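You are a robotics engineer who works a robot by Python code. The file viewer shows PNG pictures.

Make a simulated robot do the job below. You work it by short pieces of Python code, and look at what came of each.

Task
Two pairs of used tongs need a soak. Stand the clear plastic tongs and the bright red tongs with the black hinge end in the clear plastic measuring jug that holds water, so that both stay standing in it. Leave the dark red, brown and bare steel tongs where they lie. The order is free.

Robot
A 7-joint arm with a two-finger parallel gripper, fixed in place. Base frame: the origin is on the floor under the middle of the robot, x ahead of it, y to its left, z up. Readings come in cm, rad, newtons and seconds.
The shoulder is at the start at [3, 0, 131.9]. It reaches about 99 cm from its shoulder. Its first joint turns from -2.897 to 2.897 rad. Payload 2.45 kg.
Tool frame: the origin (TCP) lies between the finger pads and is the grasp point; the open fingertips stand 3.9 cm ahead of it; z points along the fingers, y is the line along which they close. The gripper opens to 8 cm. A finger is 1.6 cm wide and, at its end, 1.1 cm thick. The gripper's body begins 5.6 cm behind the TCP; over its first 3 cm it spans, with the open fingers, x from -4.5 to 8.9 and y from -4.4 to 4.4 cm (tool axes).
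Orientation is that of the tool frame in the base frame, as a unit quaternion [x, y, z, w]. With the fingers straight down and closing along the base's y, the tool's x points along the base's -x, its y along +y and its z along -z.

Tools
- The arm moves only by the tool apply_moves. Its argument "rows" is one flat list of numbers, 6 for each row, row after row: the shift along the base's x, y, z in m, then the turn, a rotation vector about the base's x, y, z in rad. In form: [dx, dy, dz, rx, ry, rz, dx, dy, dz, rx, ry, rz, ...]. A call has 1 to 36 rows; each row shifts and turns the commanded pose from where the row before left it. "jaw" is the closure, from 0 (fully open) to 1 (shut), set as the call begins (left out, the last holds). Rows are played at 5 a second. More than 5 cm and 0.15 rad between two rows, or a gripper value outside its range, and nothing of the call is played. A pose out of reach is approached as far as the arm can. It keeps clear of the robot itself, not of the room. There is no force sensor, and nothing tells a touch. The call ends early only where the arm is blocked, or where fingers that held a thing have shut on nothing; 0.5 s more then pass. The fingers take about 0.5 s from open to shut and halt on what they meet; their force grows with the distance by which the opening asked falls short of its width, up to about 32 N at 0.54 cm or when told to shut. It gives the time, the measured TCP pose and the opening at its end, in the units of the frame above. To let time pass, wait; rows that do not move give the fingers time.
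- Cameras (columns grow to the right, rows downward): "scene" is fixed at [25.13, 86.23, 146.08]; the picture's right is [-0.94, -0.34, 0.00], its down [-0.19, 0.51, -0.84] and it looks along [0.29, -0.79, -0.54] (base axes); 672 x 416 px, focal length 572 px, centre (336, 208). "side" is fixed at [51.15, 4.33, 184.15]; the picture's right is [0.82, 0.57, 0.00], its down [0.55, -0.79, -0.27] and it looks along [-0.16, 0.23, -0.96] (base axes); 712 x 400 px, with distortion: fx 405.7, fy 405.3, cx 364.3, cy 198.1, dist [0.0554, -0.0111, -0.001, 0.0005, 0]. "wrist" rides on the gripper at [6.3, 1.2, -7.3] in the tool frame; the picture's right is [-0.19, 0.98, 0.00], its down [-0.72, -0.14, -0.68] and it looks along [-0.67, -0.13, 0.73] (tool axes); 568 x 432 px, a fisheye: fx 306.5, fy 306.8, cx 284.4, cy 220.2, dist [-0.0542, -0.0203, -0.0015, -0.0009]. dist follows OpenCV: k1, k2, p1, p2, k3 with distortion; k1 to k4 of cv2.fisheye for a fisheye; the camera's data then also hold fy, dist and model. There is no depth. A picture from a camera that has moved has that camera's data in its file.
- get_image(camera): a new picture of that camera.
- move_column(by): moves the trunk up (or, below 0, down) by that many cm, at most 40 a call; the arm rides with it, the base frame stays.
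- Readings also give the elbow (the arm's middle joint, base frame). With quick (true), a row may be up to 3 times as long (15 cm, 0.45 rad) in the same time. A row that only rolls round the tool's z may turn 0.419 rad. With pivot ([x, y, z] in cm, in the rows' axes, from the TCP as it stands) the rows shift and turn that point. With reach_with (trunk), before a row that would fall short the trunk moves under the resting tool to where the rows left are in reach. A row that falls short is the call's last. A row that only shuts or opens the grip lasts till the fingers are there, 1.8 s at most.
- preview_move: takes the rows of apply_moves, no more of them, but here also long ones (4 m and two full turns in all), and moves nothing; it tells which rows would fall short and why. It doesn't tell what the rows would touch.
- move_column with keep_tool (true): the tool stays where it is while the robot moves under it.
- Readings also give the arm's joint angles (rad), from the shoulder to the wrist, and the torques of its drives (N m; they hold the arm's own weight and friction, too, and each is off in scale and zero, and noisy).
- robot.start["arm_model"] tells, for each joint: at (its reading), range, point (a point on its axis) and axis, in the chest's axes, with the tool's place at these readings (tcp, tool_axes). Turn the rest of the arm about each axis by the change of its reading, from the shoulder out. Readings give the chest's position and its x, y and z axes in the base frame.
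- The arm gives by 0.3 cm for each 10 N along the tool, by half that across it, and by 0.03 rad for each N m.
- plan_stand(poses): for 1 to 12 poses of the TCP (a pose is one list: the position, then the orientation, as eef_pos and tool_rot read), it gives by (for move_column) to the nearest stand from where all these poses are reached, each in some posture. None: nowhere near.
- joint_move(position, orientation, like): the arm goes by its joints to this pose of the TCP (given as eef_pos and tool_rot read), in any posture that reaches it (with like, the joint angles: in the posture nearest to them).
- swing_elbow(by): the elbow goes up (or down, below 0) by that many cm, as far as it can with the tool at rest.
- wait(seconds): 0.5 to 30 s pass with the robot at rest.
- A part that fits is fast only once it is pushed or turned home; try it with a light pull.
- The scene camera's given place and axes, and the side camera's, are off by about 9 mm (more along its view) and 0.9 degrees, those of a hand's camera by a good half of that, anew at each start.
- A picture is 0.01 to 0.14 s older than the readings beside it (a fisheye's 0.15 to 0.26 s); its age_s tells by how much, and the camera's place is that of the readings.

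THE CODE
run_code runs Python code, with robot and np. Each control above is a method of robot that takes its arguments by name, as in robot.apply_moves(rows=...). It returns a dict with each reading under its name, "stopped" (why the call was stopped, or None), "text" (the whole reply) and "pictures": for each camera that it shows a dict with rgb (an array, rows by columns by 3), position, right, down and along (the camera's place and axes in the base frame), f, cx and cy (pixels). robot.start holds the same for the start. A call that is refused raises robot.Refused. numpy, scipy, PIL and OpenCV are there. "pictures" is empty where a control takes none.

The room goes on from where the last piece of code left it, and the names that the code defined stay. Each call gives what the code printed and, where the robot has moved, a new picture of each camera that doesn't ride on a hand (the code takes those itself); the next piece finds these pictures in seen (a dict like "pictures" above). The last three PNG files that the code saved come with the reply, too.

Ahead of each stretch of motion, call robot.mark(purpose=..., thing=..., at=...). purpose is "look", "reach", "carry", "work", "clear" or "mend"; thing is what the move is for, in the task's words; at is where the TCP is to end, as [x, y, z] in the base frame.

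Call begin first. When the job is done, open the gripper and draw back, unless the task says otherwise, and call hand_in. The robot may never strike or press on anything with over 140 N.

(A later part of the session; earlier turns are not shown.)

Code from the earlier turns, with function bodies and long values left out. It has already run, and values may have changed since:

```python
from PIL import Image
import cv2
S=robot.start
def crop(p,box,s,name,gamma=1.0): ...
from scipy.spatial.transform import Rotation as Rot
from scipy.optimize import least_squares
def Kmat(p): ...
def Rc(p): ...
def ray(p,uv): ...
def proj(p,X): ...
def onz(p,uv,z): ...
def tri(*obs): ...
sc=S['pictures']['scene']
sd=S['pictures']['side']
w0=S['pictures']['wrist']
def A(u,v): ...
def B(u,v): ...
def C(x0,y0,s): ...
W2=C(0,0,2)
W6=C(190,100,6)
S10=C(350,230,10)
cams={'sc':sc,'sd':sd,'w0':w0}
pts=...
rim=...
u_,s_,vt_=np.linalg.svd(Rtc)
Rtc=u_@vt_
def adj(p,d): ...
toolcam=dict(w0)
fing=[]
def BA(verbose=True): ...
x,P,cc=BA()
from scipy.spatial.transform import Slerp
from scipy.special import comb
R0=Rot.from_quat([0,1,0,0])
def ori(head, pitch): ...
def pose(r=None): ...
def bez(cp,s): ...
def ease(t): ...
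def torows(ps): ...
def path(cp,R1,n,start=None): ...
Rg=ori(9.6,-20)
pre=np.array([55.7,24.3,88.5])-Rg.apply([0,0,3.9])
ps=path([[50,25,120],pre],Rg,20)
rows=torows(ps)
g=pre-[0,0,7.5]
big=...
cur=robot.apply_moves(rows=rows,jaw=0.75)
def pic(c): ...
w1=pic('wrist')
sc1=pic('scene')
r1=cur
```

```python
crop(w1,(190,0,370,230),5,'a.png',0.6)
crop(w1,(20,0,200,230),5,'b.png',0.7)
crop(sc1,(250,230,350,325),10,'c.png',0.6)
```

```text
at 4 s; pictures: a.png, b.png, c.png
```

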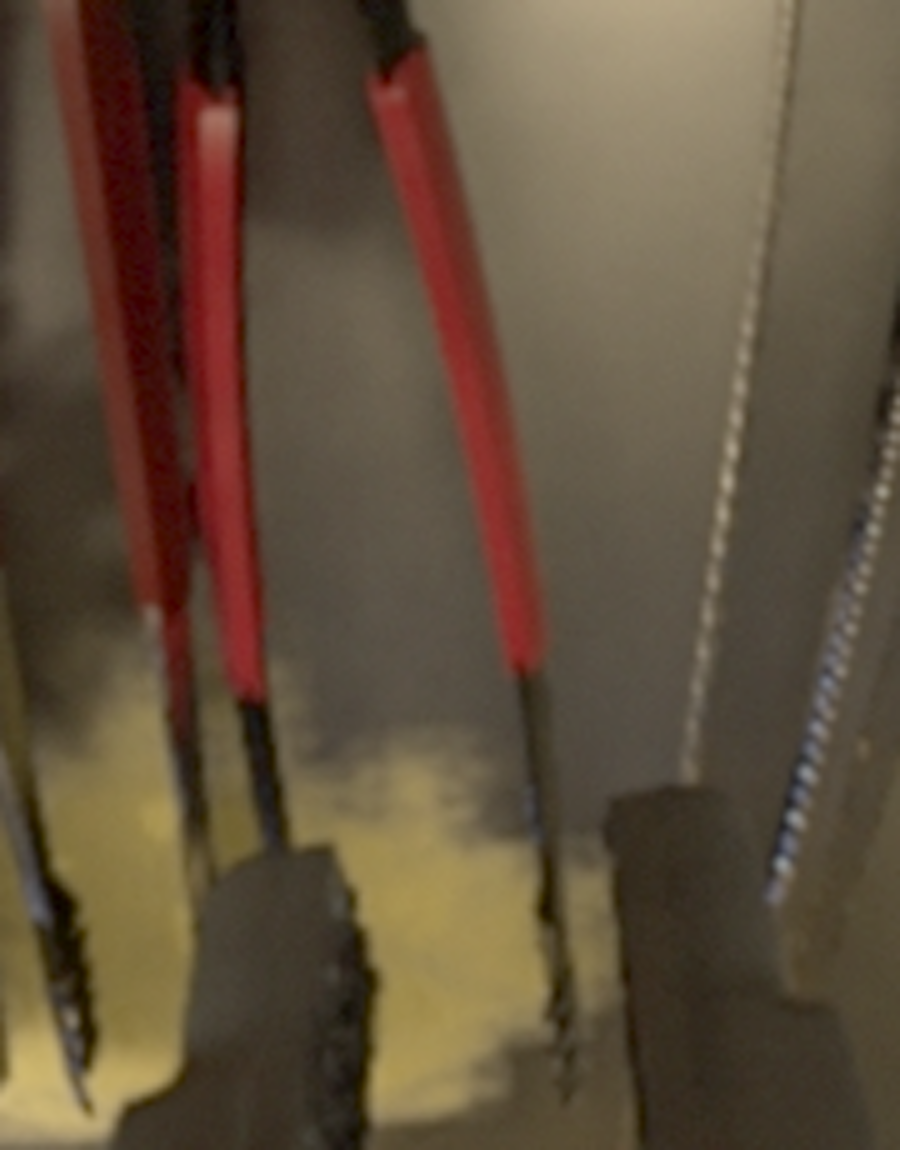

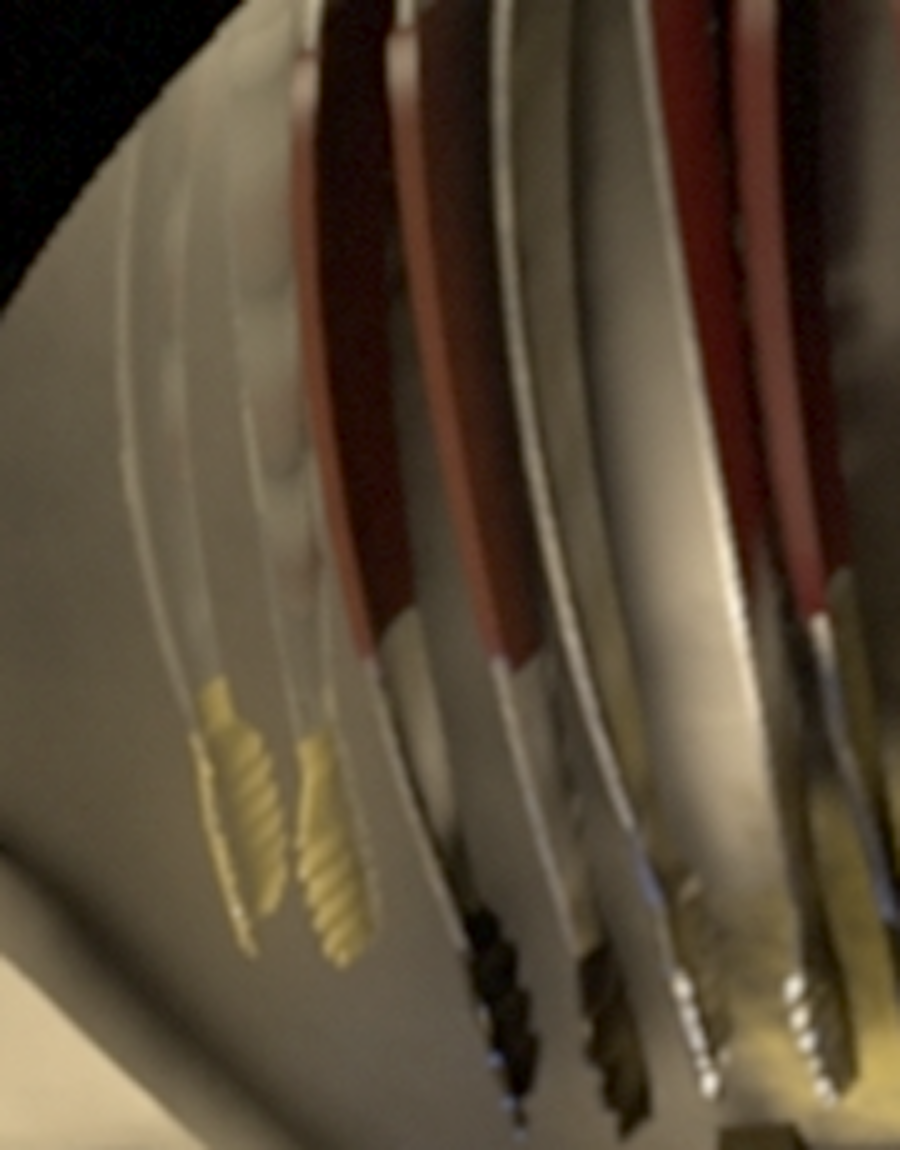

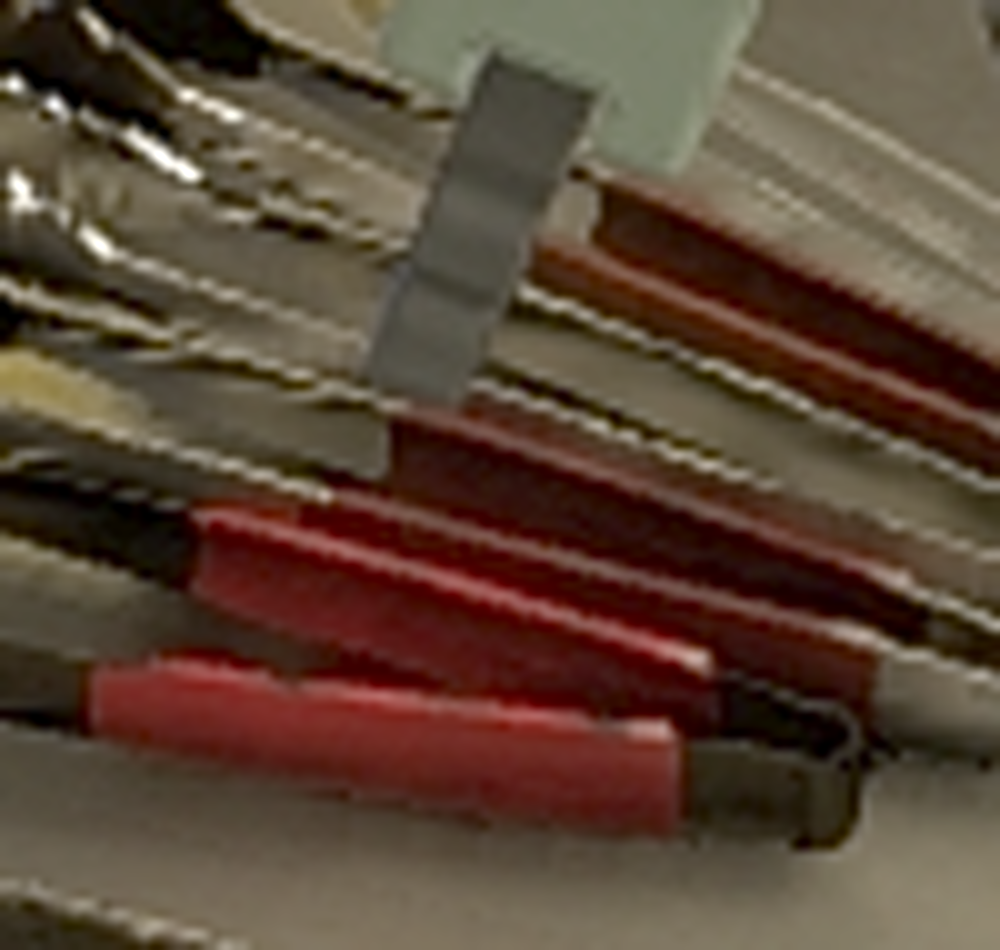

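```python
Wa=C(190,0,5);Wb=C(20,0,5);Sc=C(250,230,10);Sg=C(540,0,4)
cams['w1']=w1
pts['gripO'].update(w1=Wa(522,672),sc=Sc(92,670))
pts['gripI'].update(w1=Wa(247,702),sc=Sc(195,513));pts['gripI'].pop('w0')
pts['gripO0'].update(w1=Wa(390,88),sc=Sc(675,727))
pts['gripI0'].update(w1=Wa(218,100),sc=Sc(715,657))
pts['drain']['w1']=W2(856,90)
pts['rt1']['w1']=Wa(568,1100)
pts['ct1']['w1']=Wb(255,945);pts['ct2']['w1']=Wb(345,962);pts['ct2'].pop('w0')
pts['sink2']['w1']=W2(624,507)
pts['br1']={'w1':Wb(367,657),'sc':Sc(602,178),'sd':B(378,905)}
pts['br2']={'w1':Wb(495,657),'sc':Sc(525,232),'sd':B(411,864)}
pts['br1h']={'w1':Wb(306,55),'sd':S10(265,437)}
pts['br2h']={'w1':Wb(400,30),'sd':S10(312,398),'sc':A(777,337)}
pts['dr1']={'w1':Wb(815,615),'sc':Sc(393,403),'sd':S10(748,555)}
# (camera, reading, tool point with tip key, uv, sigma)
rob=[('tool',None,[.8,-3.985,0],0,(198.3,158.7),1.5),('tool',None,[.8,3.985,0],0,(374.3,129.6),1.5),
('tool',None,[.8,-1,0],1,Wa(333,845),1.5),('tool',None,[.8,1,0],1,Wa(608,798),1.5),
('sc',S,[-.8,5.085,0],0,Sg(166,934),1.5),('sc',S,[.8,5.085,0],0,Sg(241,946),1.5),
('sc',r1,[-.8,2.1,0],1,Sc(372,385),1),('sc',r1,[.8,2.1,0],1,Sc(460,412),1)]
def BA(verbose=True):
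    names=list(pts);N=24
    x0=np.concatenate([np.zeros(18),[36.7,32,95.8,5.3,3.9,3]]+[tri(*[(cams[c],uv) for c,uv in pts[n].items()])[0] for n in names])
    def get(x): return {c:adj(p,x[0:6] if c.startswith('sc') else x[6:12] if c.startswith('sd') else x[12:18]) for c,p in cams.items()}
    def robres(x,cc):
        tc=adj(toolcam,x[12:18]);r=[]
        for c,rd,X,k,uv,sg in rob:
            X=np.array(X)+[0,0,x[22+k]]
            if c=='tool': r.append((proj(tc,X)[0]-uv)/sg)
            else:
                p,R=pose(rd);r.append((proj(cc[c],p+R.apply(X))[0]-uv)/sg)
        return r
    def f(x):
        cc=get(x);r=[x[:18]/np.array([.45,.45,.7,.009,.009,.009]*2+[.25,.25,.4,.005,.005,.005]),[(x[22]-3.9)/0.1]]
        for i,n in enumerate(names):
            for c,uv in pts[n].items(): r.append((proj(cc[c],x[N+3*i:N+3+3*i])[0]-uv)/(1.2 if c[0]=='w' else 0.8))
        for c,l in rim.items():
            r.append([(np.linalg.norm(onz(cc[c],uv,x[20])[:2]-x[18:20])-x[21])/0.1 for uv in l])
        return np.concatenate(r+robres(x,cc))
    s=least_squares(f,x0,loss='soft_l1');x=s.x
    P={n:x[N+3*i:N+3+3*i] for i,n in enumerate(names)};cc=get(x)
    if verbose:
        print('cost',s.cost);print(x[:18].reshape(3,6)*[1,1,1,57.3,57.3,57.3]);print('rim',x[18:22],'tips',x[22:24]);print(np.array(robres(x,cc)).ravel())
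        for n in names: print(n,P[n],[round(float(np.linalg.norm(proj(cc[c],P[n])[0]-uv)),1) for c,uv in pts[n].items()])
    return x,P,cc
x,P,cc=BA()
p,R=pose()
for n in ['gripO0','gripO','gripI0','gripI']: print(n,R.inv().apply(P[n]-p))
print(R.inv().apply(w1['position']-p),R.inv().apply(Rc(w1).T))
```

```text
cost 33.1638044381521
[[-0.12 -0.04 -1.59 -0.85 -0.12  0.36]
 [-0.05 -0.12  0.02 -0.11 -0.2   0.91]
 [-0.19 -0.16 -0.78 -0.16  0.25 -0.08]]
rim [36.47 32.27 94.44  5.41] tips [3.9  2.05]
[-0.08 -0.54  0.07 -0.65  1.4  -0.36 -0.86  0.34 -0.25 -0.77  0.68 -0.29 -1.32 -1.26 -0.43 -0.15]
sink1 [44.93 28.74 79.79] [0.4, 0.8]
sink2 [90.42 28.92 80.04] [0.4, 1.3, 0.6, 1.1]
gripO [61.38 25.37 81.68] [0.2, 0.1, 0.8, 0.4]
gripI [61.43 21.31 81.82] [0.0, 0.5, 0.3]
gripO0 [51.49 23.88 82.18] [0.3, 0.7, 0.3]
gripI0 [51.47 22.12 82.15] [0.5, 0.9, 0.5]
wp1 [35.99  1.18 80.88] [0.2, 0.1, 0.4]
wp2 [ 40.94 -16.63  80.63] [1.0, 0.6, 0.6]
wp3 [ 53.78 -12.81  80.34] [0.5, 0.5, 0.2]
wp4 [48.68  4.7  80.75] [0.5, 0.6]
drain [66.14 49.74 55.9 ] [0.3, 0.5, 0.4]
rt1 [74.75 26.71 81.54] [1.3, 0.5, 0.7, 2.8]
rt2 [75.04 21.01 81.01] [0.2, 0.2, 0.8]
ct1 [64.93  2.96 81.57] [1.8, 0.3, 1.0]
ct2 [65.8   5.27 81.77] [2.7, 0.2, 1.5]
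rh [48.75 22.65 81.84] [0.2, 0.3]
ch [44.1  12.54 81.64] [0.5, 0.7]
br1 [58.42  9.94 81.44] [0.4, 0.6, 0.3]
br2 [58.76 12.45 81.81] [0.7, 1.5, 0.6]
br1h [47.87 13.54 81.81] [0.6, 1.3]
br2h [48.18 14.96 81.98] [0.6, 0.7, 0.3]
dr1 [59.1  17.62 81.79] [0.7, 1.5, 0.4]
gripO0 [6.18 0.33 8.44]
gripO [-3.06  0.19 12.29]
gripI0 [ 6.49 -1.4   8.37]
gripI [-2.52 -3.82 11.96]
[ 6.53  1.34 -7.31] [[-0.19  0.98 -0.  ]
 [-0.72 -0.14 -0.68]
 [-0.67 -0.13  0.73]]
at 4 s; pictures: none, as the robot has not moved
```

```python
p,R=pose()
h=np.array([np.cos(np.radians(9.4)),np.sin(np.radians(9.4)),0])
g=p+1.0*h+R.apply([0,0.17,0]);g[2]=82.5
Rg=ori(9.0,-20)
robot.mark(purpose="reach",thing="bright red tongs with the black hinge end",at=[float(v) for v in g])
cur=robot.apply_moves(rows=torows(path([g+[0,0,4],g],Rg,8)),jaw=1-1.5/8)
print(cur['text'])
w2=pic('wrist');sc2=pic('scene');r2=cur
crop(w2,(0,0,568,432),2,'a.png',0.6)
crop(w2,(190,100,370,330),5,'b.png',0.6)
crop(sc2,(250,240,350,335),10,'c.png',0.6)
```

```text
n 8 max step 0.0185 0.002
t: 6.6
eef_pos: [55.52, 24.41, 82.51]
tool_rot: [-0.081, 0.981, 0.013, 0.175]
width: 1.5
joint angles: [-0.665, 1.354, -0.236, 1.627, -0.422, -0.164, 0.913]
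joint torques: [-1.92, -26.65, -2.0, -4.35, -0.34, -0.2, 0.12]
elbow: [35.11, 24.45, 137.0]
joints allow a turn about the tool's z of: [4.887, -4.363]
trunk travel left (down, up): [-34.8, 19.2]
chest position: [0.13, 0.09, 132.04]
chest axes: [[1.0, -0.0002, -0.0003], [0.0002, 1.0, -0.0002], [0.0003, 0.0002, 1.0]]
at 7 s; pictures: scene, side, a.png, b.png, c.png
```

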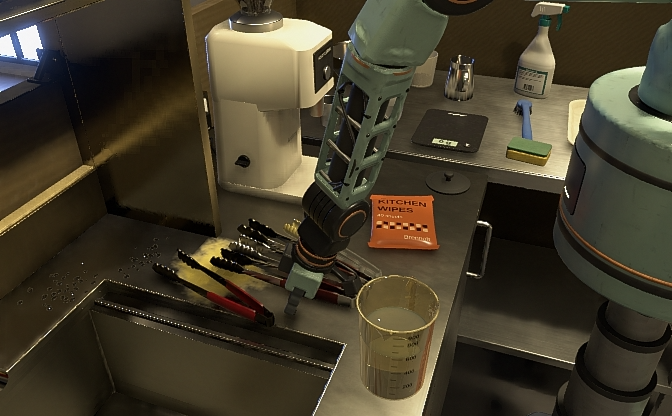

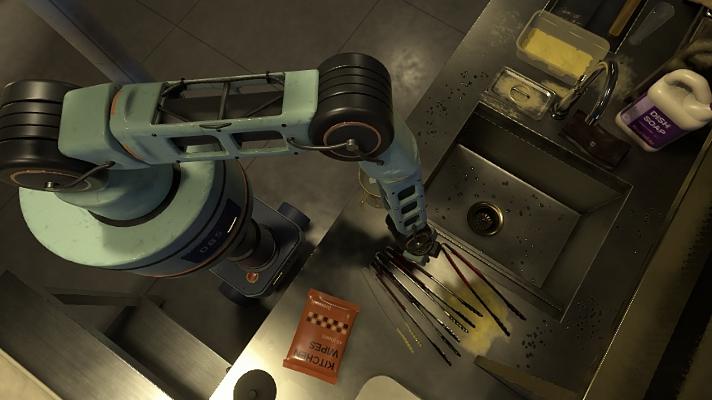

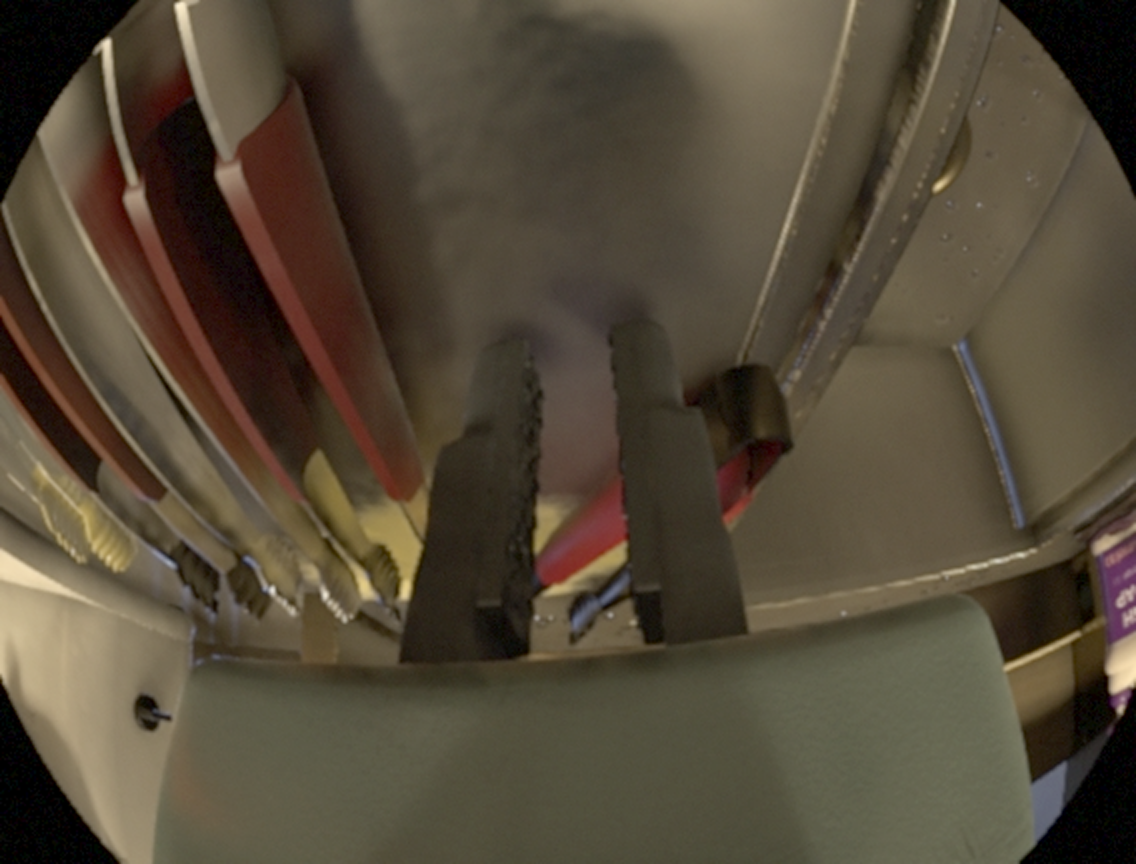

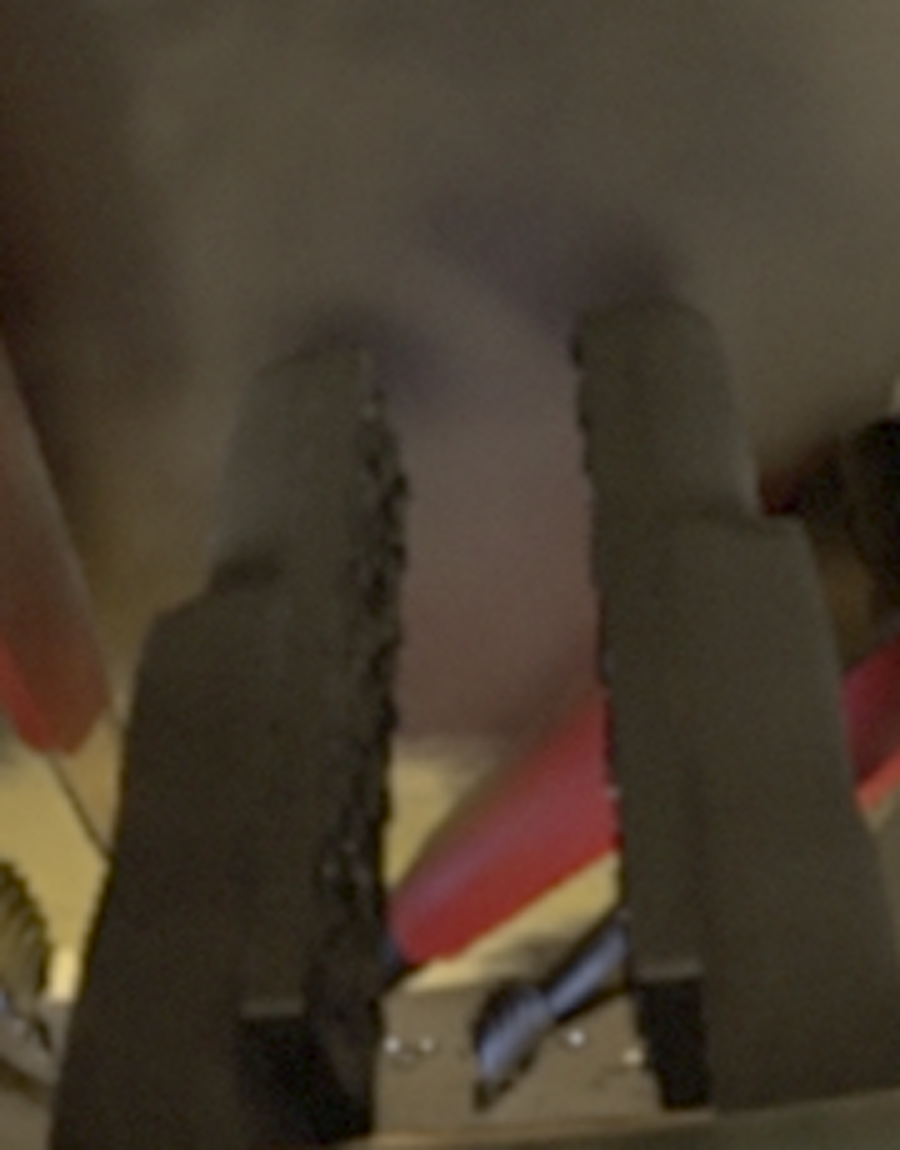

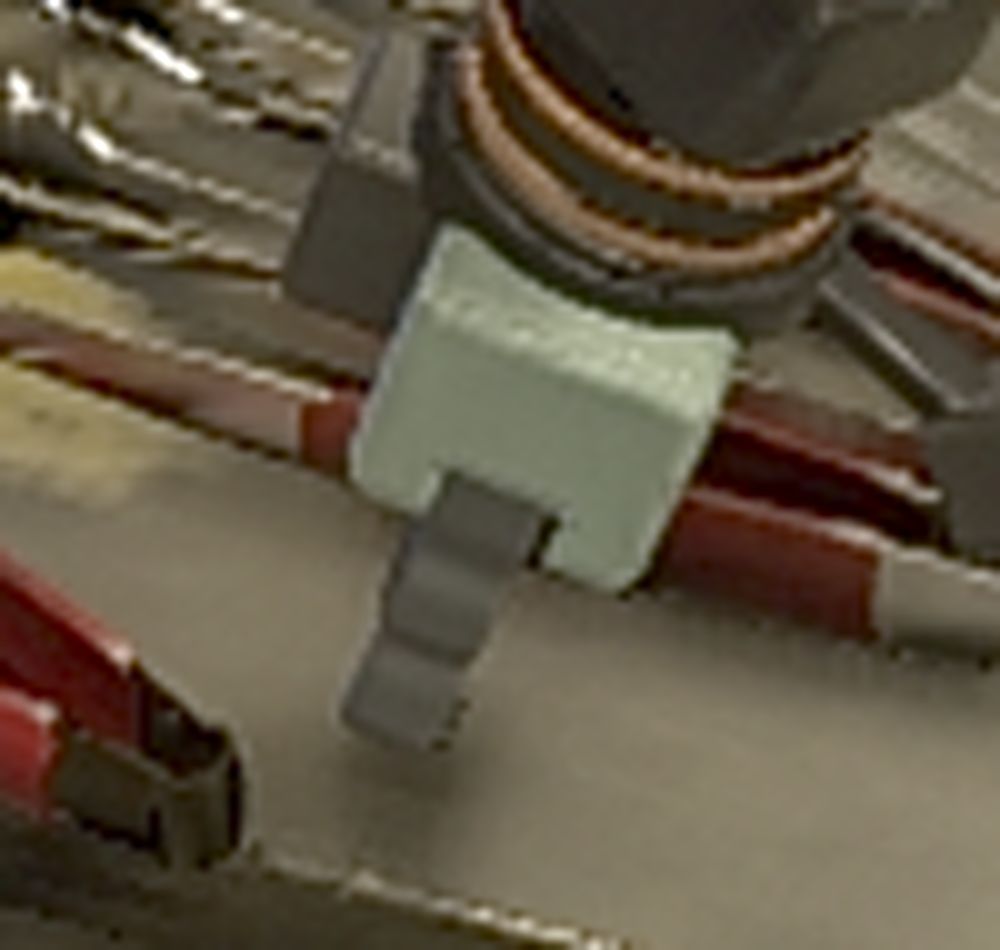

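```python
sd2=pic('side')
crop(sd2,(400,225,530,355),8,'a.png',0.6)
crop(sc2,(140,230,300,340),7,'b.png',0.6)
cams['w2']=w2
w2a=adj(w2,x[12:18])
im=cv2.resize(((w2['rgb']/255.)**0.6*255).astype(np.uint8),None,fx=2,fy=2,interpolation=cv2.INTER_CUBIC)
def draw(im,cam,X,col,s=2,o=(0,0)):
    for u,v in proj(cam,X): cv2.circle(im,(int(round((u-o[0]+.5)*s-.5)),int(round((v-o[1]+.5)*s-.5))),2,col,-1)
for a,b in [('gripO0','gripO'),('gripI0','gripI'),('br1h','br1'),('br2h','br2'),('sink1','sink2')]:
    draw(im,w2a,np.linspace(P[a],P[b],30),(0,255,0))
draw(im,w2a,[P['dr1'],P['ct1'],P['ct2']],(0,255,255))
Image.fromarray(im).save('c.png')
```

```text
at 7 s; pictures: a.png, b.png, c.png
```

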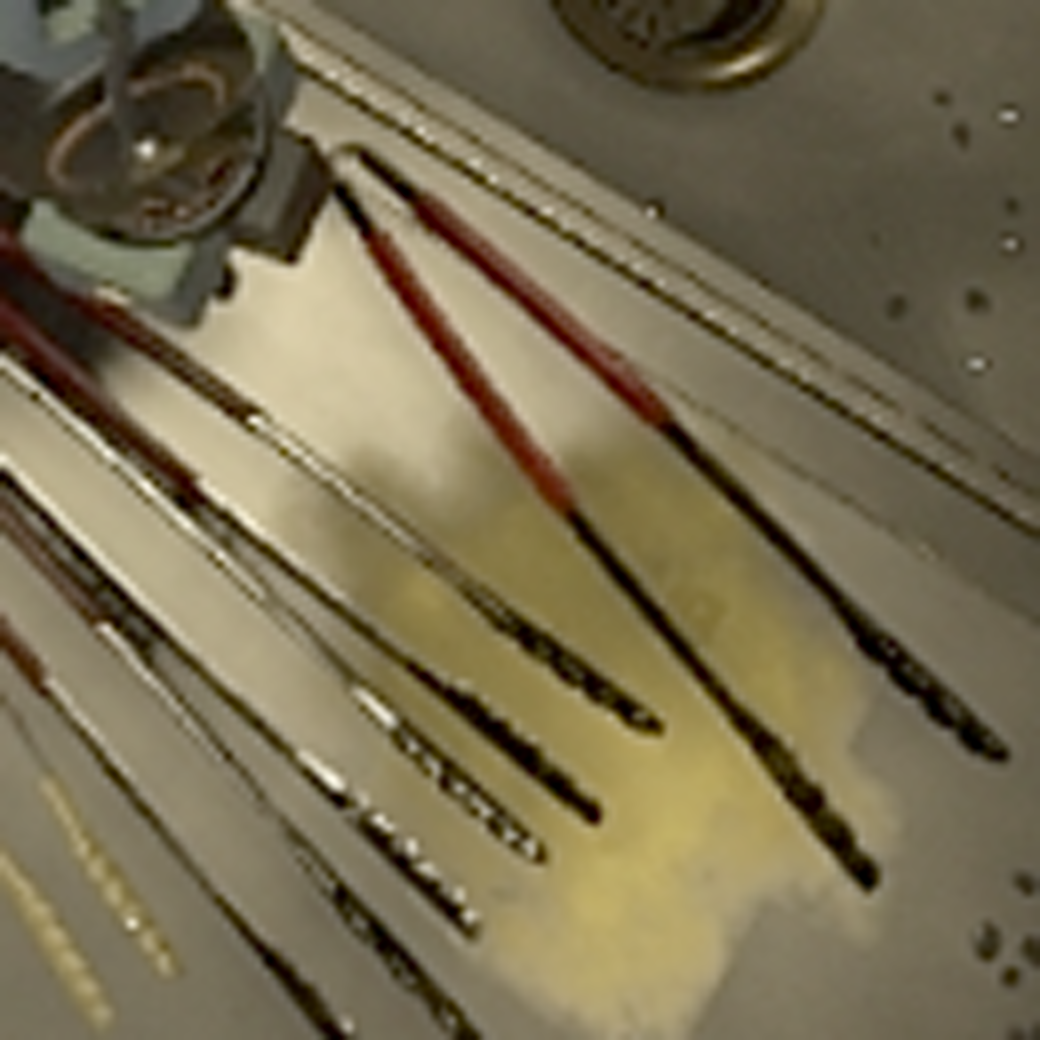

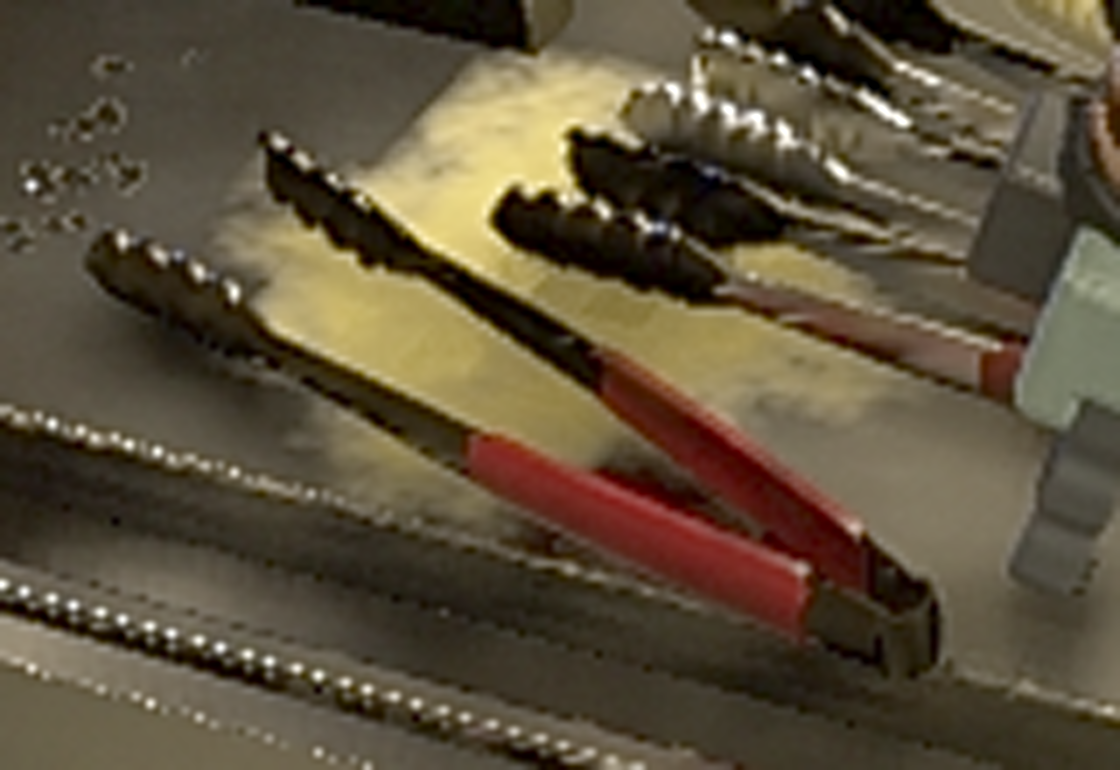

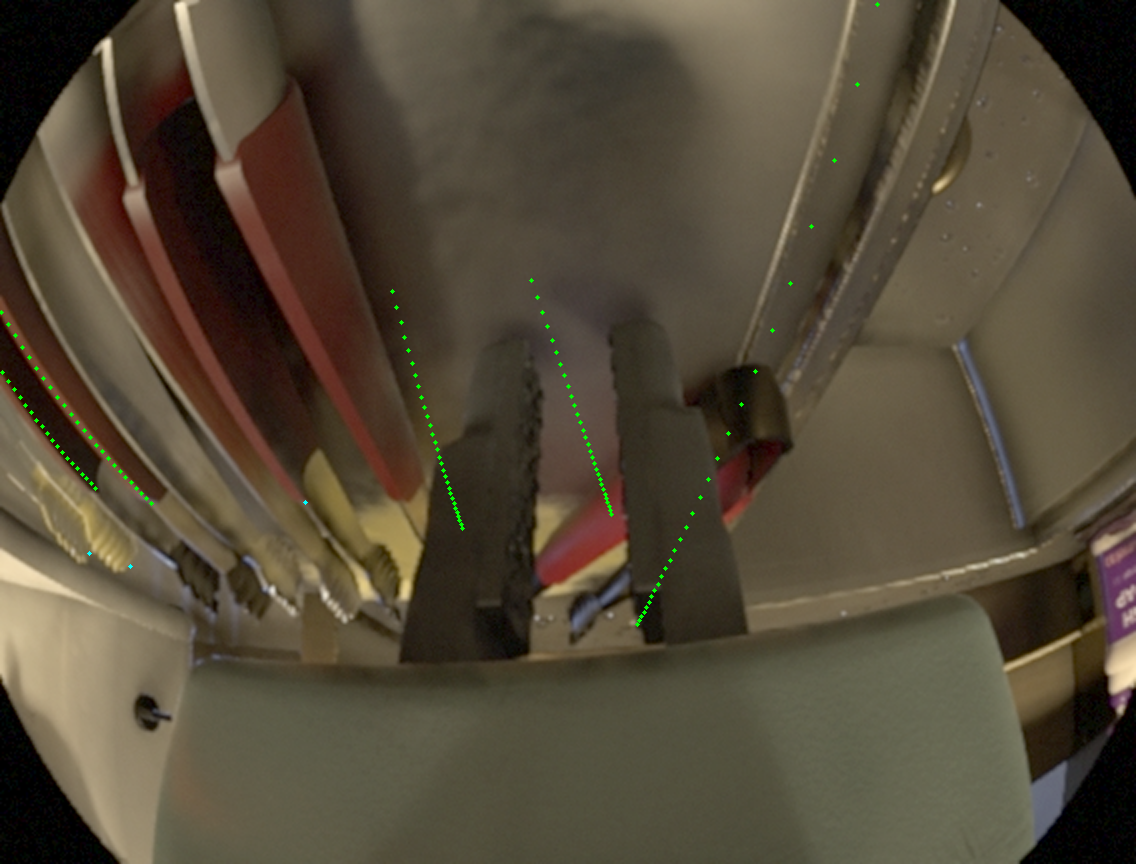

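```python
Sa=C(400,225,8);Sb=C(140,230,7)
pts['nO0']={'sd':Sa(420,200),'sc':Sb(806,570)}
pts['nI0']={'sd':Sa(370,232),'sc':Sb(860,532)}
pts['nO']={'sd':Sa(668,425),'sc':Sb(472,432)}
pts['nI']={'sd':Sa(570,513),'sc':Sb(603,348),'w2':W2(547,586)}
pts['nt1']={'sd':Sa(1008,756),'sc':Sb(88,262),'w2':W2(573,632)}
pts['nt2']={'sd':Sa(876,887),'sc':Sb(262,150)}
pts['nh']={'sd':Sa(337,156),'sc':Sb(928,610),'w2':W2(775,441)}
pts['dr1']['w2']=W2(300,500);pts['br1']['w2']=W2(93,489);pts['br2']['w2']=W2(152,502)
Sc2=C(250,240,10);Wc=C(190,100,5)
pts['dr2']={'w2':W2(396,499),'w1':Wa(150,607),'sd':Sa(252,413),'sc':Sc2(335,387)}
pts['dr2h']={'w2':W2(228,164),'sd':S10(478,235),'sc':Sc2(880,548)}
pts['dr2hb']={'w2':W2(297,84),'sc':Sc2(874,640)}
x,P,cc=BA()
w2a=cc['w2']
for uv in [W2(850,5),W2(808,180),W2(742,360)]: print(onz(w2a,uv,80))
for uv in [Wa(787,10),Wa(735,450),Wa(690,780)]: print(onz(cc['w1'],uv,80))
tc=adj(toolcam,x[12:18])
for uv in [Wc(368,345),Wc(577,312),Wa(333,845),Wa(608,798)]:
    o,d=ray(tc,uv);print(o+d*(0.8-o[0])/d[0])
```

```text
cost 39.56724226336294
[[-0.08  0.04 -1.55 -0.78 -0.15  0.35]
 [-0.05 -0.1   0.01 -0.12 -0.21  0.91]
 [-0.16 -0.14 -0.79 -0.13  0.2  -0.28]]
rim [36.46 32.23 94.45  5.41] tips [3.89 2.02]
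[-0.03 -0.85  0.07 -0.59  1.28 -0.35 -0.94  0.44 -0.27 -0.85  0.67 -0.37 -1.38 -1.13 -0.49 -0.02]
sink1 [44.93 28.69 79.83] [0.4, 0.8]
sink2 [90.4  28.89 80.05] [0.4, 1.3, 0.7, 1.1]
gripO [61.37 25.35 81.71] [0.3, 0.1, 0.8, 0.4]
gripI [61.42 21.29 81.85] [0.1, 0.6, 0.3]
gripO0 [51.48 23.85 82.22] [0.4, 0.7, 0.3]
gripI0 [51.46 22.1  82.19] [0.5, 0.9, 0.5]
wp1 [36.01  1.14 80.96] [0.2, 0.1, 0.7]
wp2 [ 40.96 -16.64  80.75] [1.0, 0.5, 0.7]
wp3 [ 53.79 -12.82  80.45] [0.4, 0.4, 0.1]
wp4 [48.68  4.67 80.82] [0.5, 0.7]
drain [66.15 49.72 55.7 ] [0.4, 0.6, 0.4]
rt1 [74.74 26.68 81.55] [1.2, 0.5, 0.7, 2.7]
rt2 [75.04 20.98 81.05] [0.1, 0.2, 0.7]
ct1 [64.93  2.94 81.65] [1.9, 0.4, 1.1]
ct2 [65.8   5.25 81.85] [2.8, 0.2, 1.4]
rh [48.75 22.61 81.88] [0.2, 0.3]
ch [44.11 12.5  81.7 ] [0.4, 0.7]
br1 [58.39  9.92 81.55] [0.6, 0.6, 0.3, 0.3]
br2 [58.81 12.44 81.84] [0.8, 1.5, 0.8, 0.5]
br1h [47.87 13.51 81.86] [0.6, 1.3]
br2h [48.18 14.93 82.02] [0.6, 0.8, 0.3]
dr1 [59.1  17.53 81.78] [0.8, 1.7, 0.5, 0.8]
nO0 [60.28 28.92 82.08] [0.3, 0.2]
nI0 [59.66 27.29 82.  ] [1.0, 0.5]
nO [70.09 27.19 81.87] [0.3, 0.2]
nI [68.8  23.28 81.78] [0.5, 0.4, 0.3]
nt1 [83.14 24.29 81.37] [0.2, 0.4, 0.8]
nt2 [81.6  18.82 81.3 ] [0.4, 0.3]
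nh [57.33 28.81 81.78] [0.4, 0.5, 0.2]
dr2 [59.31 20.11 81.8 ] [1.2, 1.7, 1.0, 1.3]
dr2h [49.21 20.55 81.83] [0.0, 0.3, 0.3]
dr2hb [49.17 20.98 80.2 ] [0.1, 0.3]
[48.17 28.22 80.  ]
[51.57 28.32 80.  ]
[56.8  28.27 80.  ]
[51.21 28.48 80.  ]
[58.49 28.49 80.  ]
[66.13 28.57 80.  ]
[ 0.8  -0.79  1.92]
[0.8  0.81 1.92]
[ 0.8  -1.08  2.01]
[0.8  1.06 2.05]
at 7 s; pictures: none, as the robot has not moved
```

```python
def hv(a): return np.array([np.cos(np.radians(a)),np.sin(np.radians(a)),0])
Rg=ori(-16.3,-15)
g=np.array([63.4,27.06,83.15])-0.34*hv(-16.3)
pre=g+[0,0,6]
p,R=pose()
ps=path([p+[0,0,7],pre+[-2,-0.7,1.5],pre],Rg,10)
robot.mark(purpose="mend",thing="bright red tongs with the black hinge end",at=[float(v) for v in g])
cur=robot.apply_moves(rows=torows(ps))
print(cur['text'])
w3=pic('wrist');sc3=pic('scene');r3=cur
def wim(w,gm=0.6): return cv2.resize(((w['rgb']/255.)**gm*255).astype(np.uint8),None,fx=2,fy=2,interpolation=cv2.INTER_CUBIC)
im=wim(w3);wa=adj(w3,x[12:18])
for a,b in [('nO0','nO'),('nI0','nI')]: draw(im,wa,np.linspace(P[a],P[b],12),(0,255,0))
draw(im,wa,[P['nh'],P['nt1'],P['nt2'],[63.4,27.06,82]],(0,255,255))
Image.fromarray(im).save('a.png')
```

```text
n 10 max step 0.0192 0.068
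t: 9.1
eef_pos: [62.97, 27.18, 89.15]
tool_rot: [0.142, 0.981, -0.017, 0.129]
width: 1.5
joint angles: [-0.548, 1.292, -0.108, 1.339, -0.251, 0.339, 1.047]
joint torques: [-0.46, -29.57, -0.22, -6.23, -0.33, -0.15, 0.0]
elbow: [37.31, 20.61, 139.44]
joints allow a turn about the tool's z of: [2.967, -4.712]
trunk travel left (down, up): [-34.8, 19.2]
chest position: [0.12, 0.09, 132.04]
chest axes: [[1.0, 0.0008, -0.0002], [-0.0008, 1.0, -0.0001], [0.0002, 0.0001, 1.0]]
at 9 s; pictures: scene, side, a.png
```

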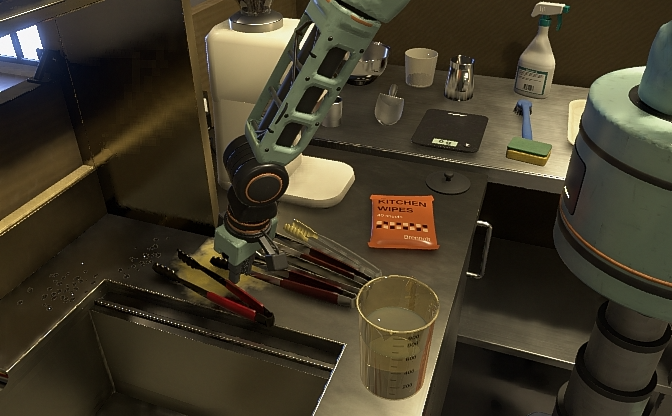

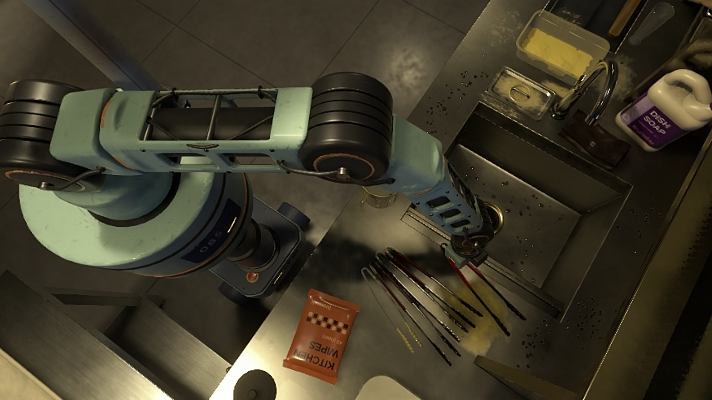

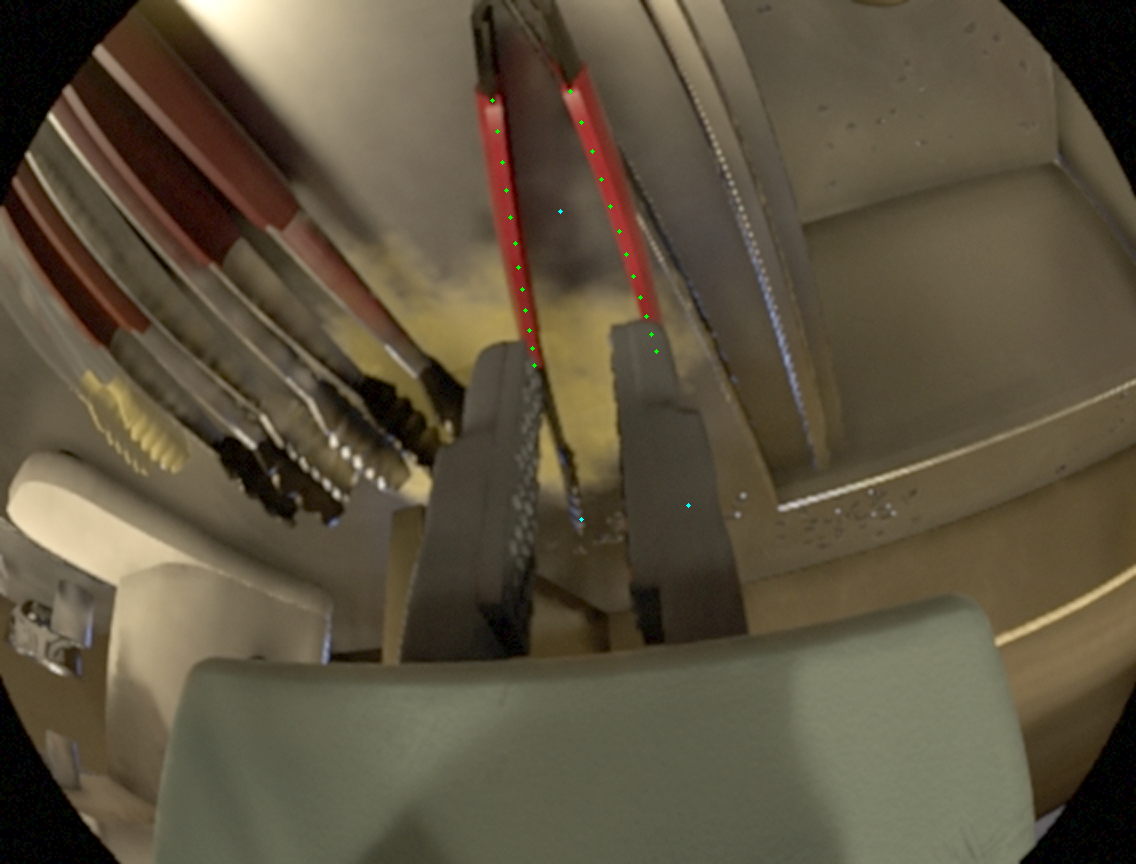

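```python
g[2]=83.3
robot.mark(purpose="reach",thing="bright red tongs with the black hinge end",at=[float(v) for v in g])
cur=robot.apply_moves(rows=torows(path([g],Rg,7)),jaw=1-4.8/8)
print(cur['text'])
w4=pic('wrist');sc4=pic('scene');r4=cur
im=wim(w4);wa=adj(w4,x[12:18])
for a,b in [('nO0','nO'),('nI0','nI')]: draw(im,wa,np.linspace(P[a],P[b],12),(0,255,0))
draw(im,tc,[[.8,s*cur['width']/2,z] for s in(-1,1) for z in (2.5,3,3.5)],(0,255,255))
Image.fromarray(im).save('a.png')
crop(sc4,(190,245,290,340),10,'c.png',0.6)
```

```text
n 7 max step 0.0125 0.001
t: 10.9
eef_pos: [63.16, 27.2, 83.38]
tool_rot: [0.142, 0.981, -0.017, 0.129]
width: 4.8
joint angles: [-0.536, 1.424, -0.096, 1.227, -0.298, 0.323, 1.098]
joint torques: [-1.14, -30.68, 0.0, -6.28, -0.29, -0.07, 0.1]
elbow: [38.14, 20.2, 134.15]
joints allow a turn about the tool's z of: [2.793, -4.712]
trunk travel left (down, up): [-34.8, 19.2]
chest position: [0.07, 0.03, 131.87]
chest axes: [[1.0, 0.0002, -0.0003], [-0.0002, 1.0, -0.0001], [0.0003, 0.0001, 1.0]]
at 11 s; pictures: scene, side, a.png, c.png
```

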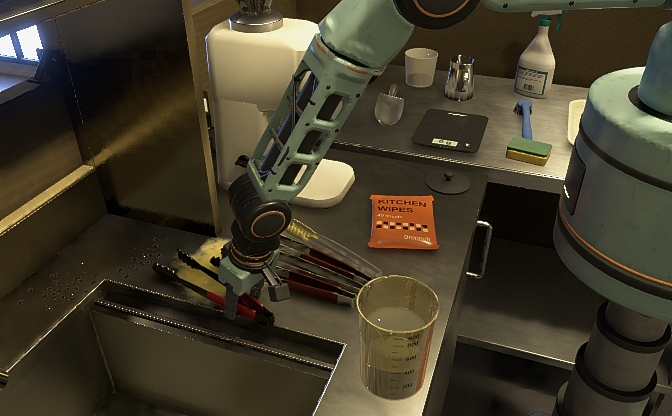

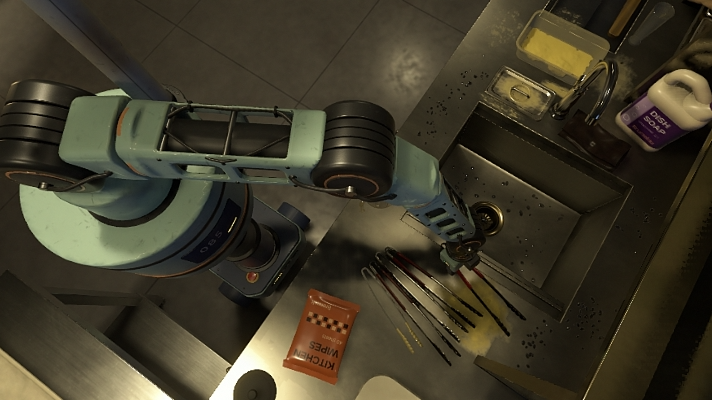

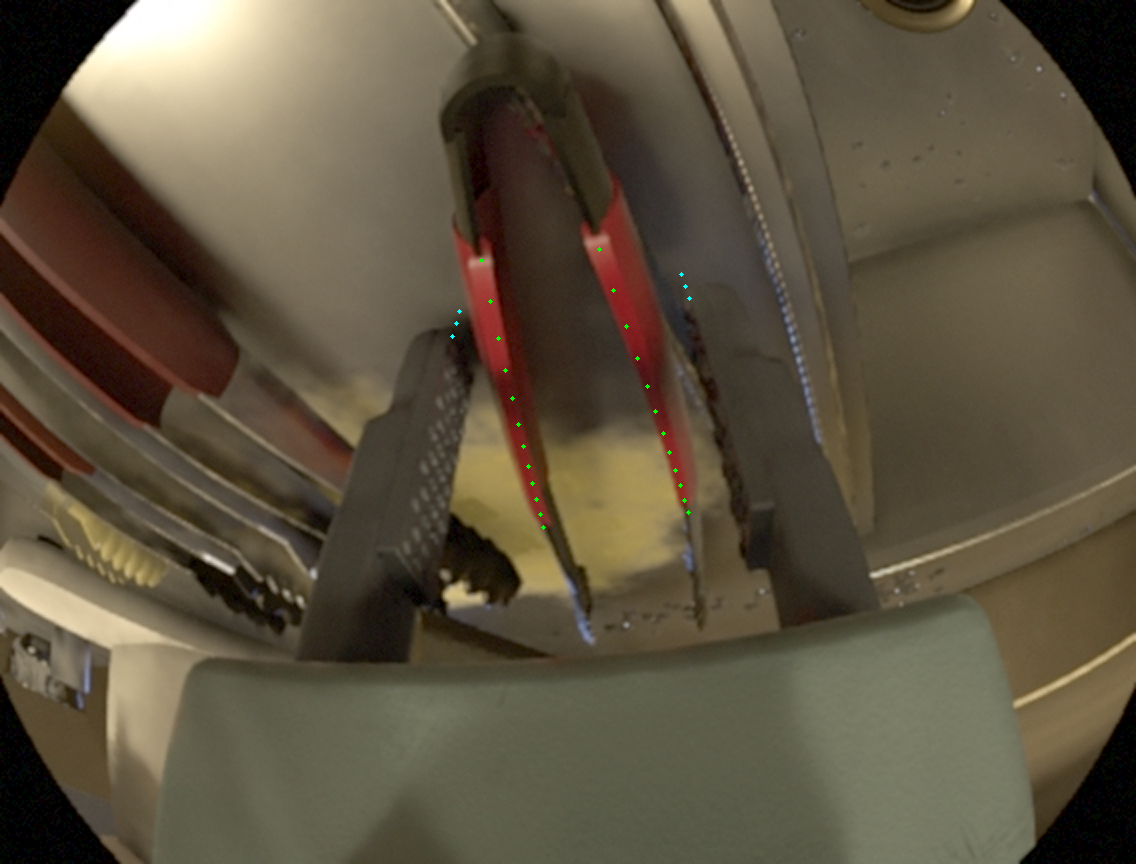

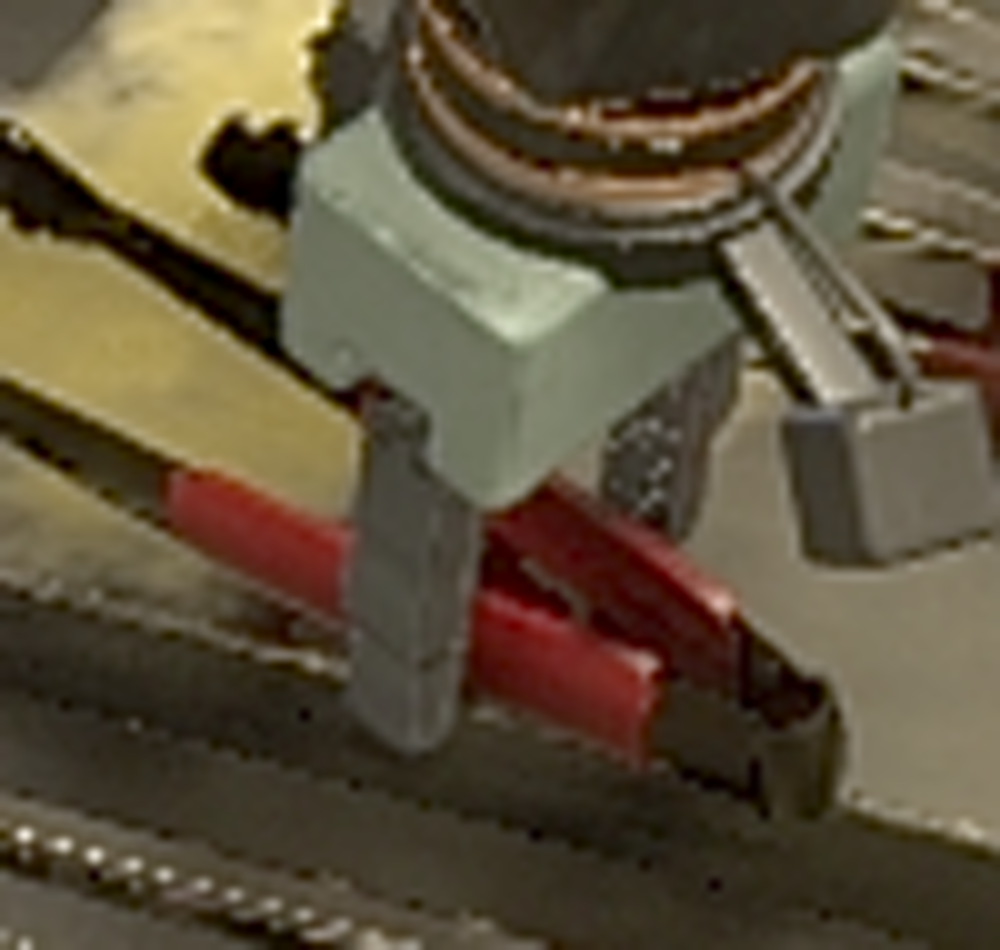

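```python
rows=[]
for dz in (-0.001,-0.002,-0.002,-0.001): rows+=[0,0,dz,0,0,0]
cur=robot.apply_moves(rows=rows,jaw=1)
print(cur['text'])
w5=pic('wrist');sc5=pic('scene');sd5=pic('side');r5=cur
im=wim(w5);wa=adj(w5,x[12:18])
for a,b in [('nO0','nO'),('nI0','nI')]: draw(im,wa,np.linspace(P[a],P[b],12),(0,255,0))
Image.fromarray(im).save('a.png')
crop(sc5,(140,230,300,340),7,'b.png',0.6)
```

```text
t: 12.5
eef_pos: [63.2, 27.16, 82.51]
tool_rot: [0.14, 0.981, -0.018, 0.13]
width: 2.37
joint angles: [-0.539, 1.438, -0.098, 1.211, -0.3, 0.321, 1.094]
joint torques: [-0.75, -29.75, 0.11, -6.96, -0.39, -0.2, 0.03]
elbow: [38.39, 20.63, 133.35]
joints allow a turn about the tool's z of: [2.793, -4.712]
trunk travel left (down, up): [-34.8, 19.2]
chest position: [0.07, 0.03, 131.87]
chest axes: [[1.0, 0.0001, -0.0004], [-0.0001, 1.0, -0.0001], [0.0004, 0.0001, 1.0]]
at 13 s; pictures: scene, side, a.png, b.png
```

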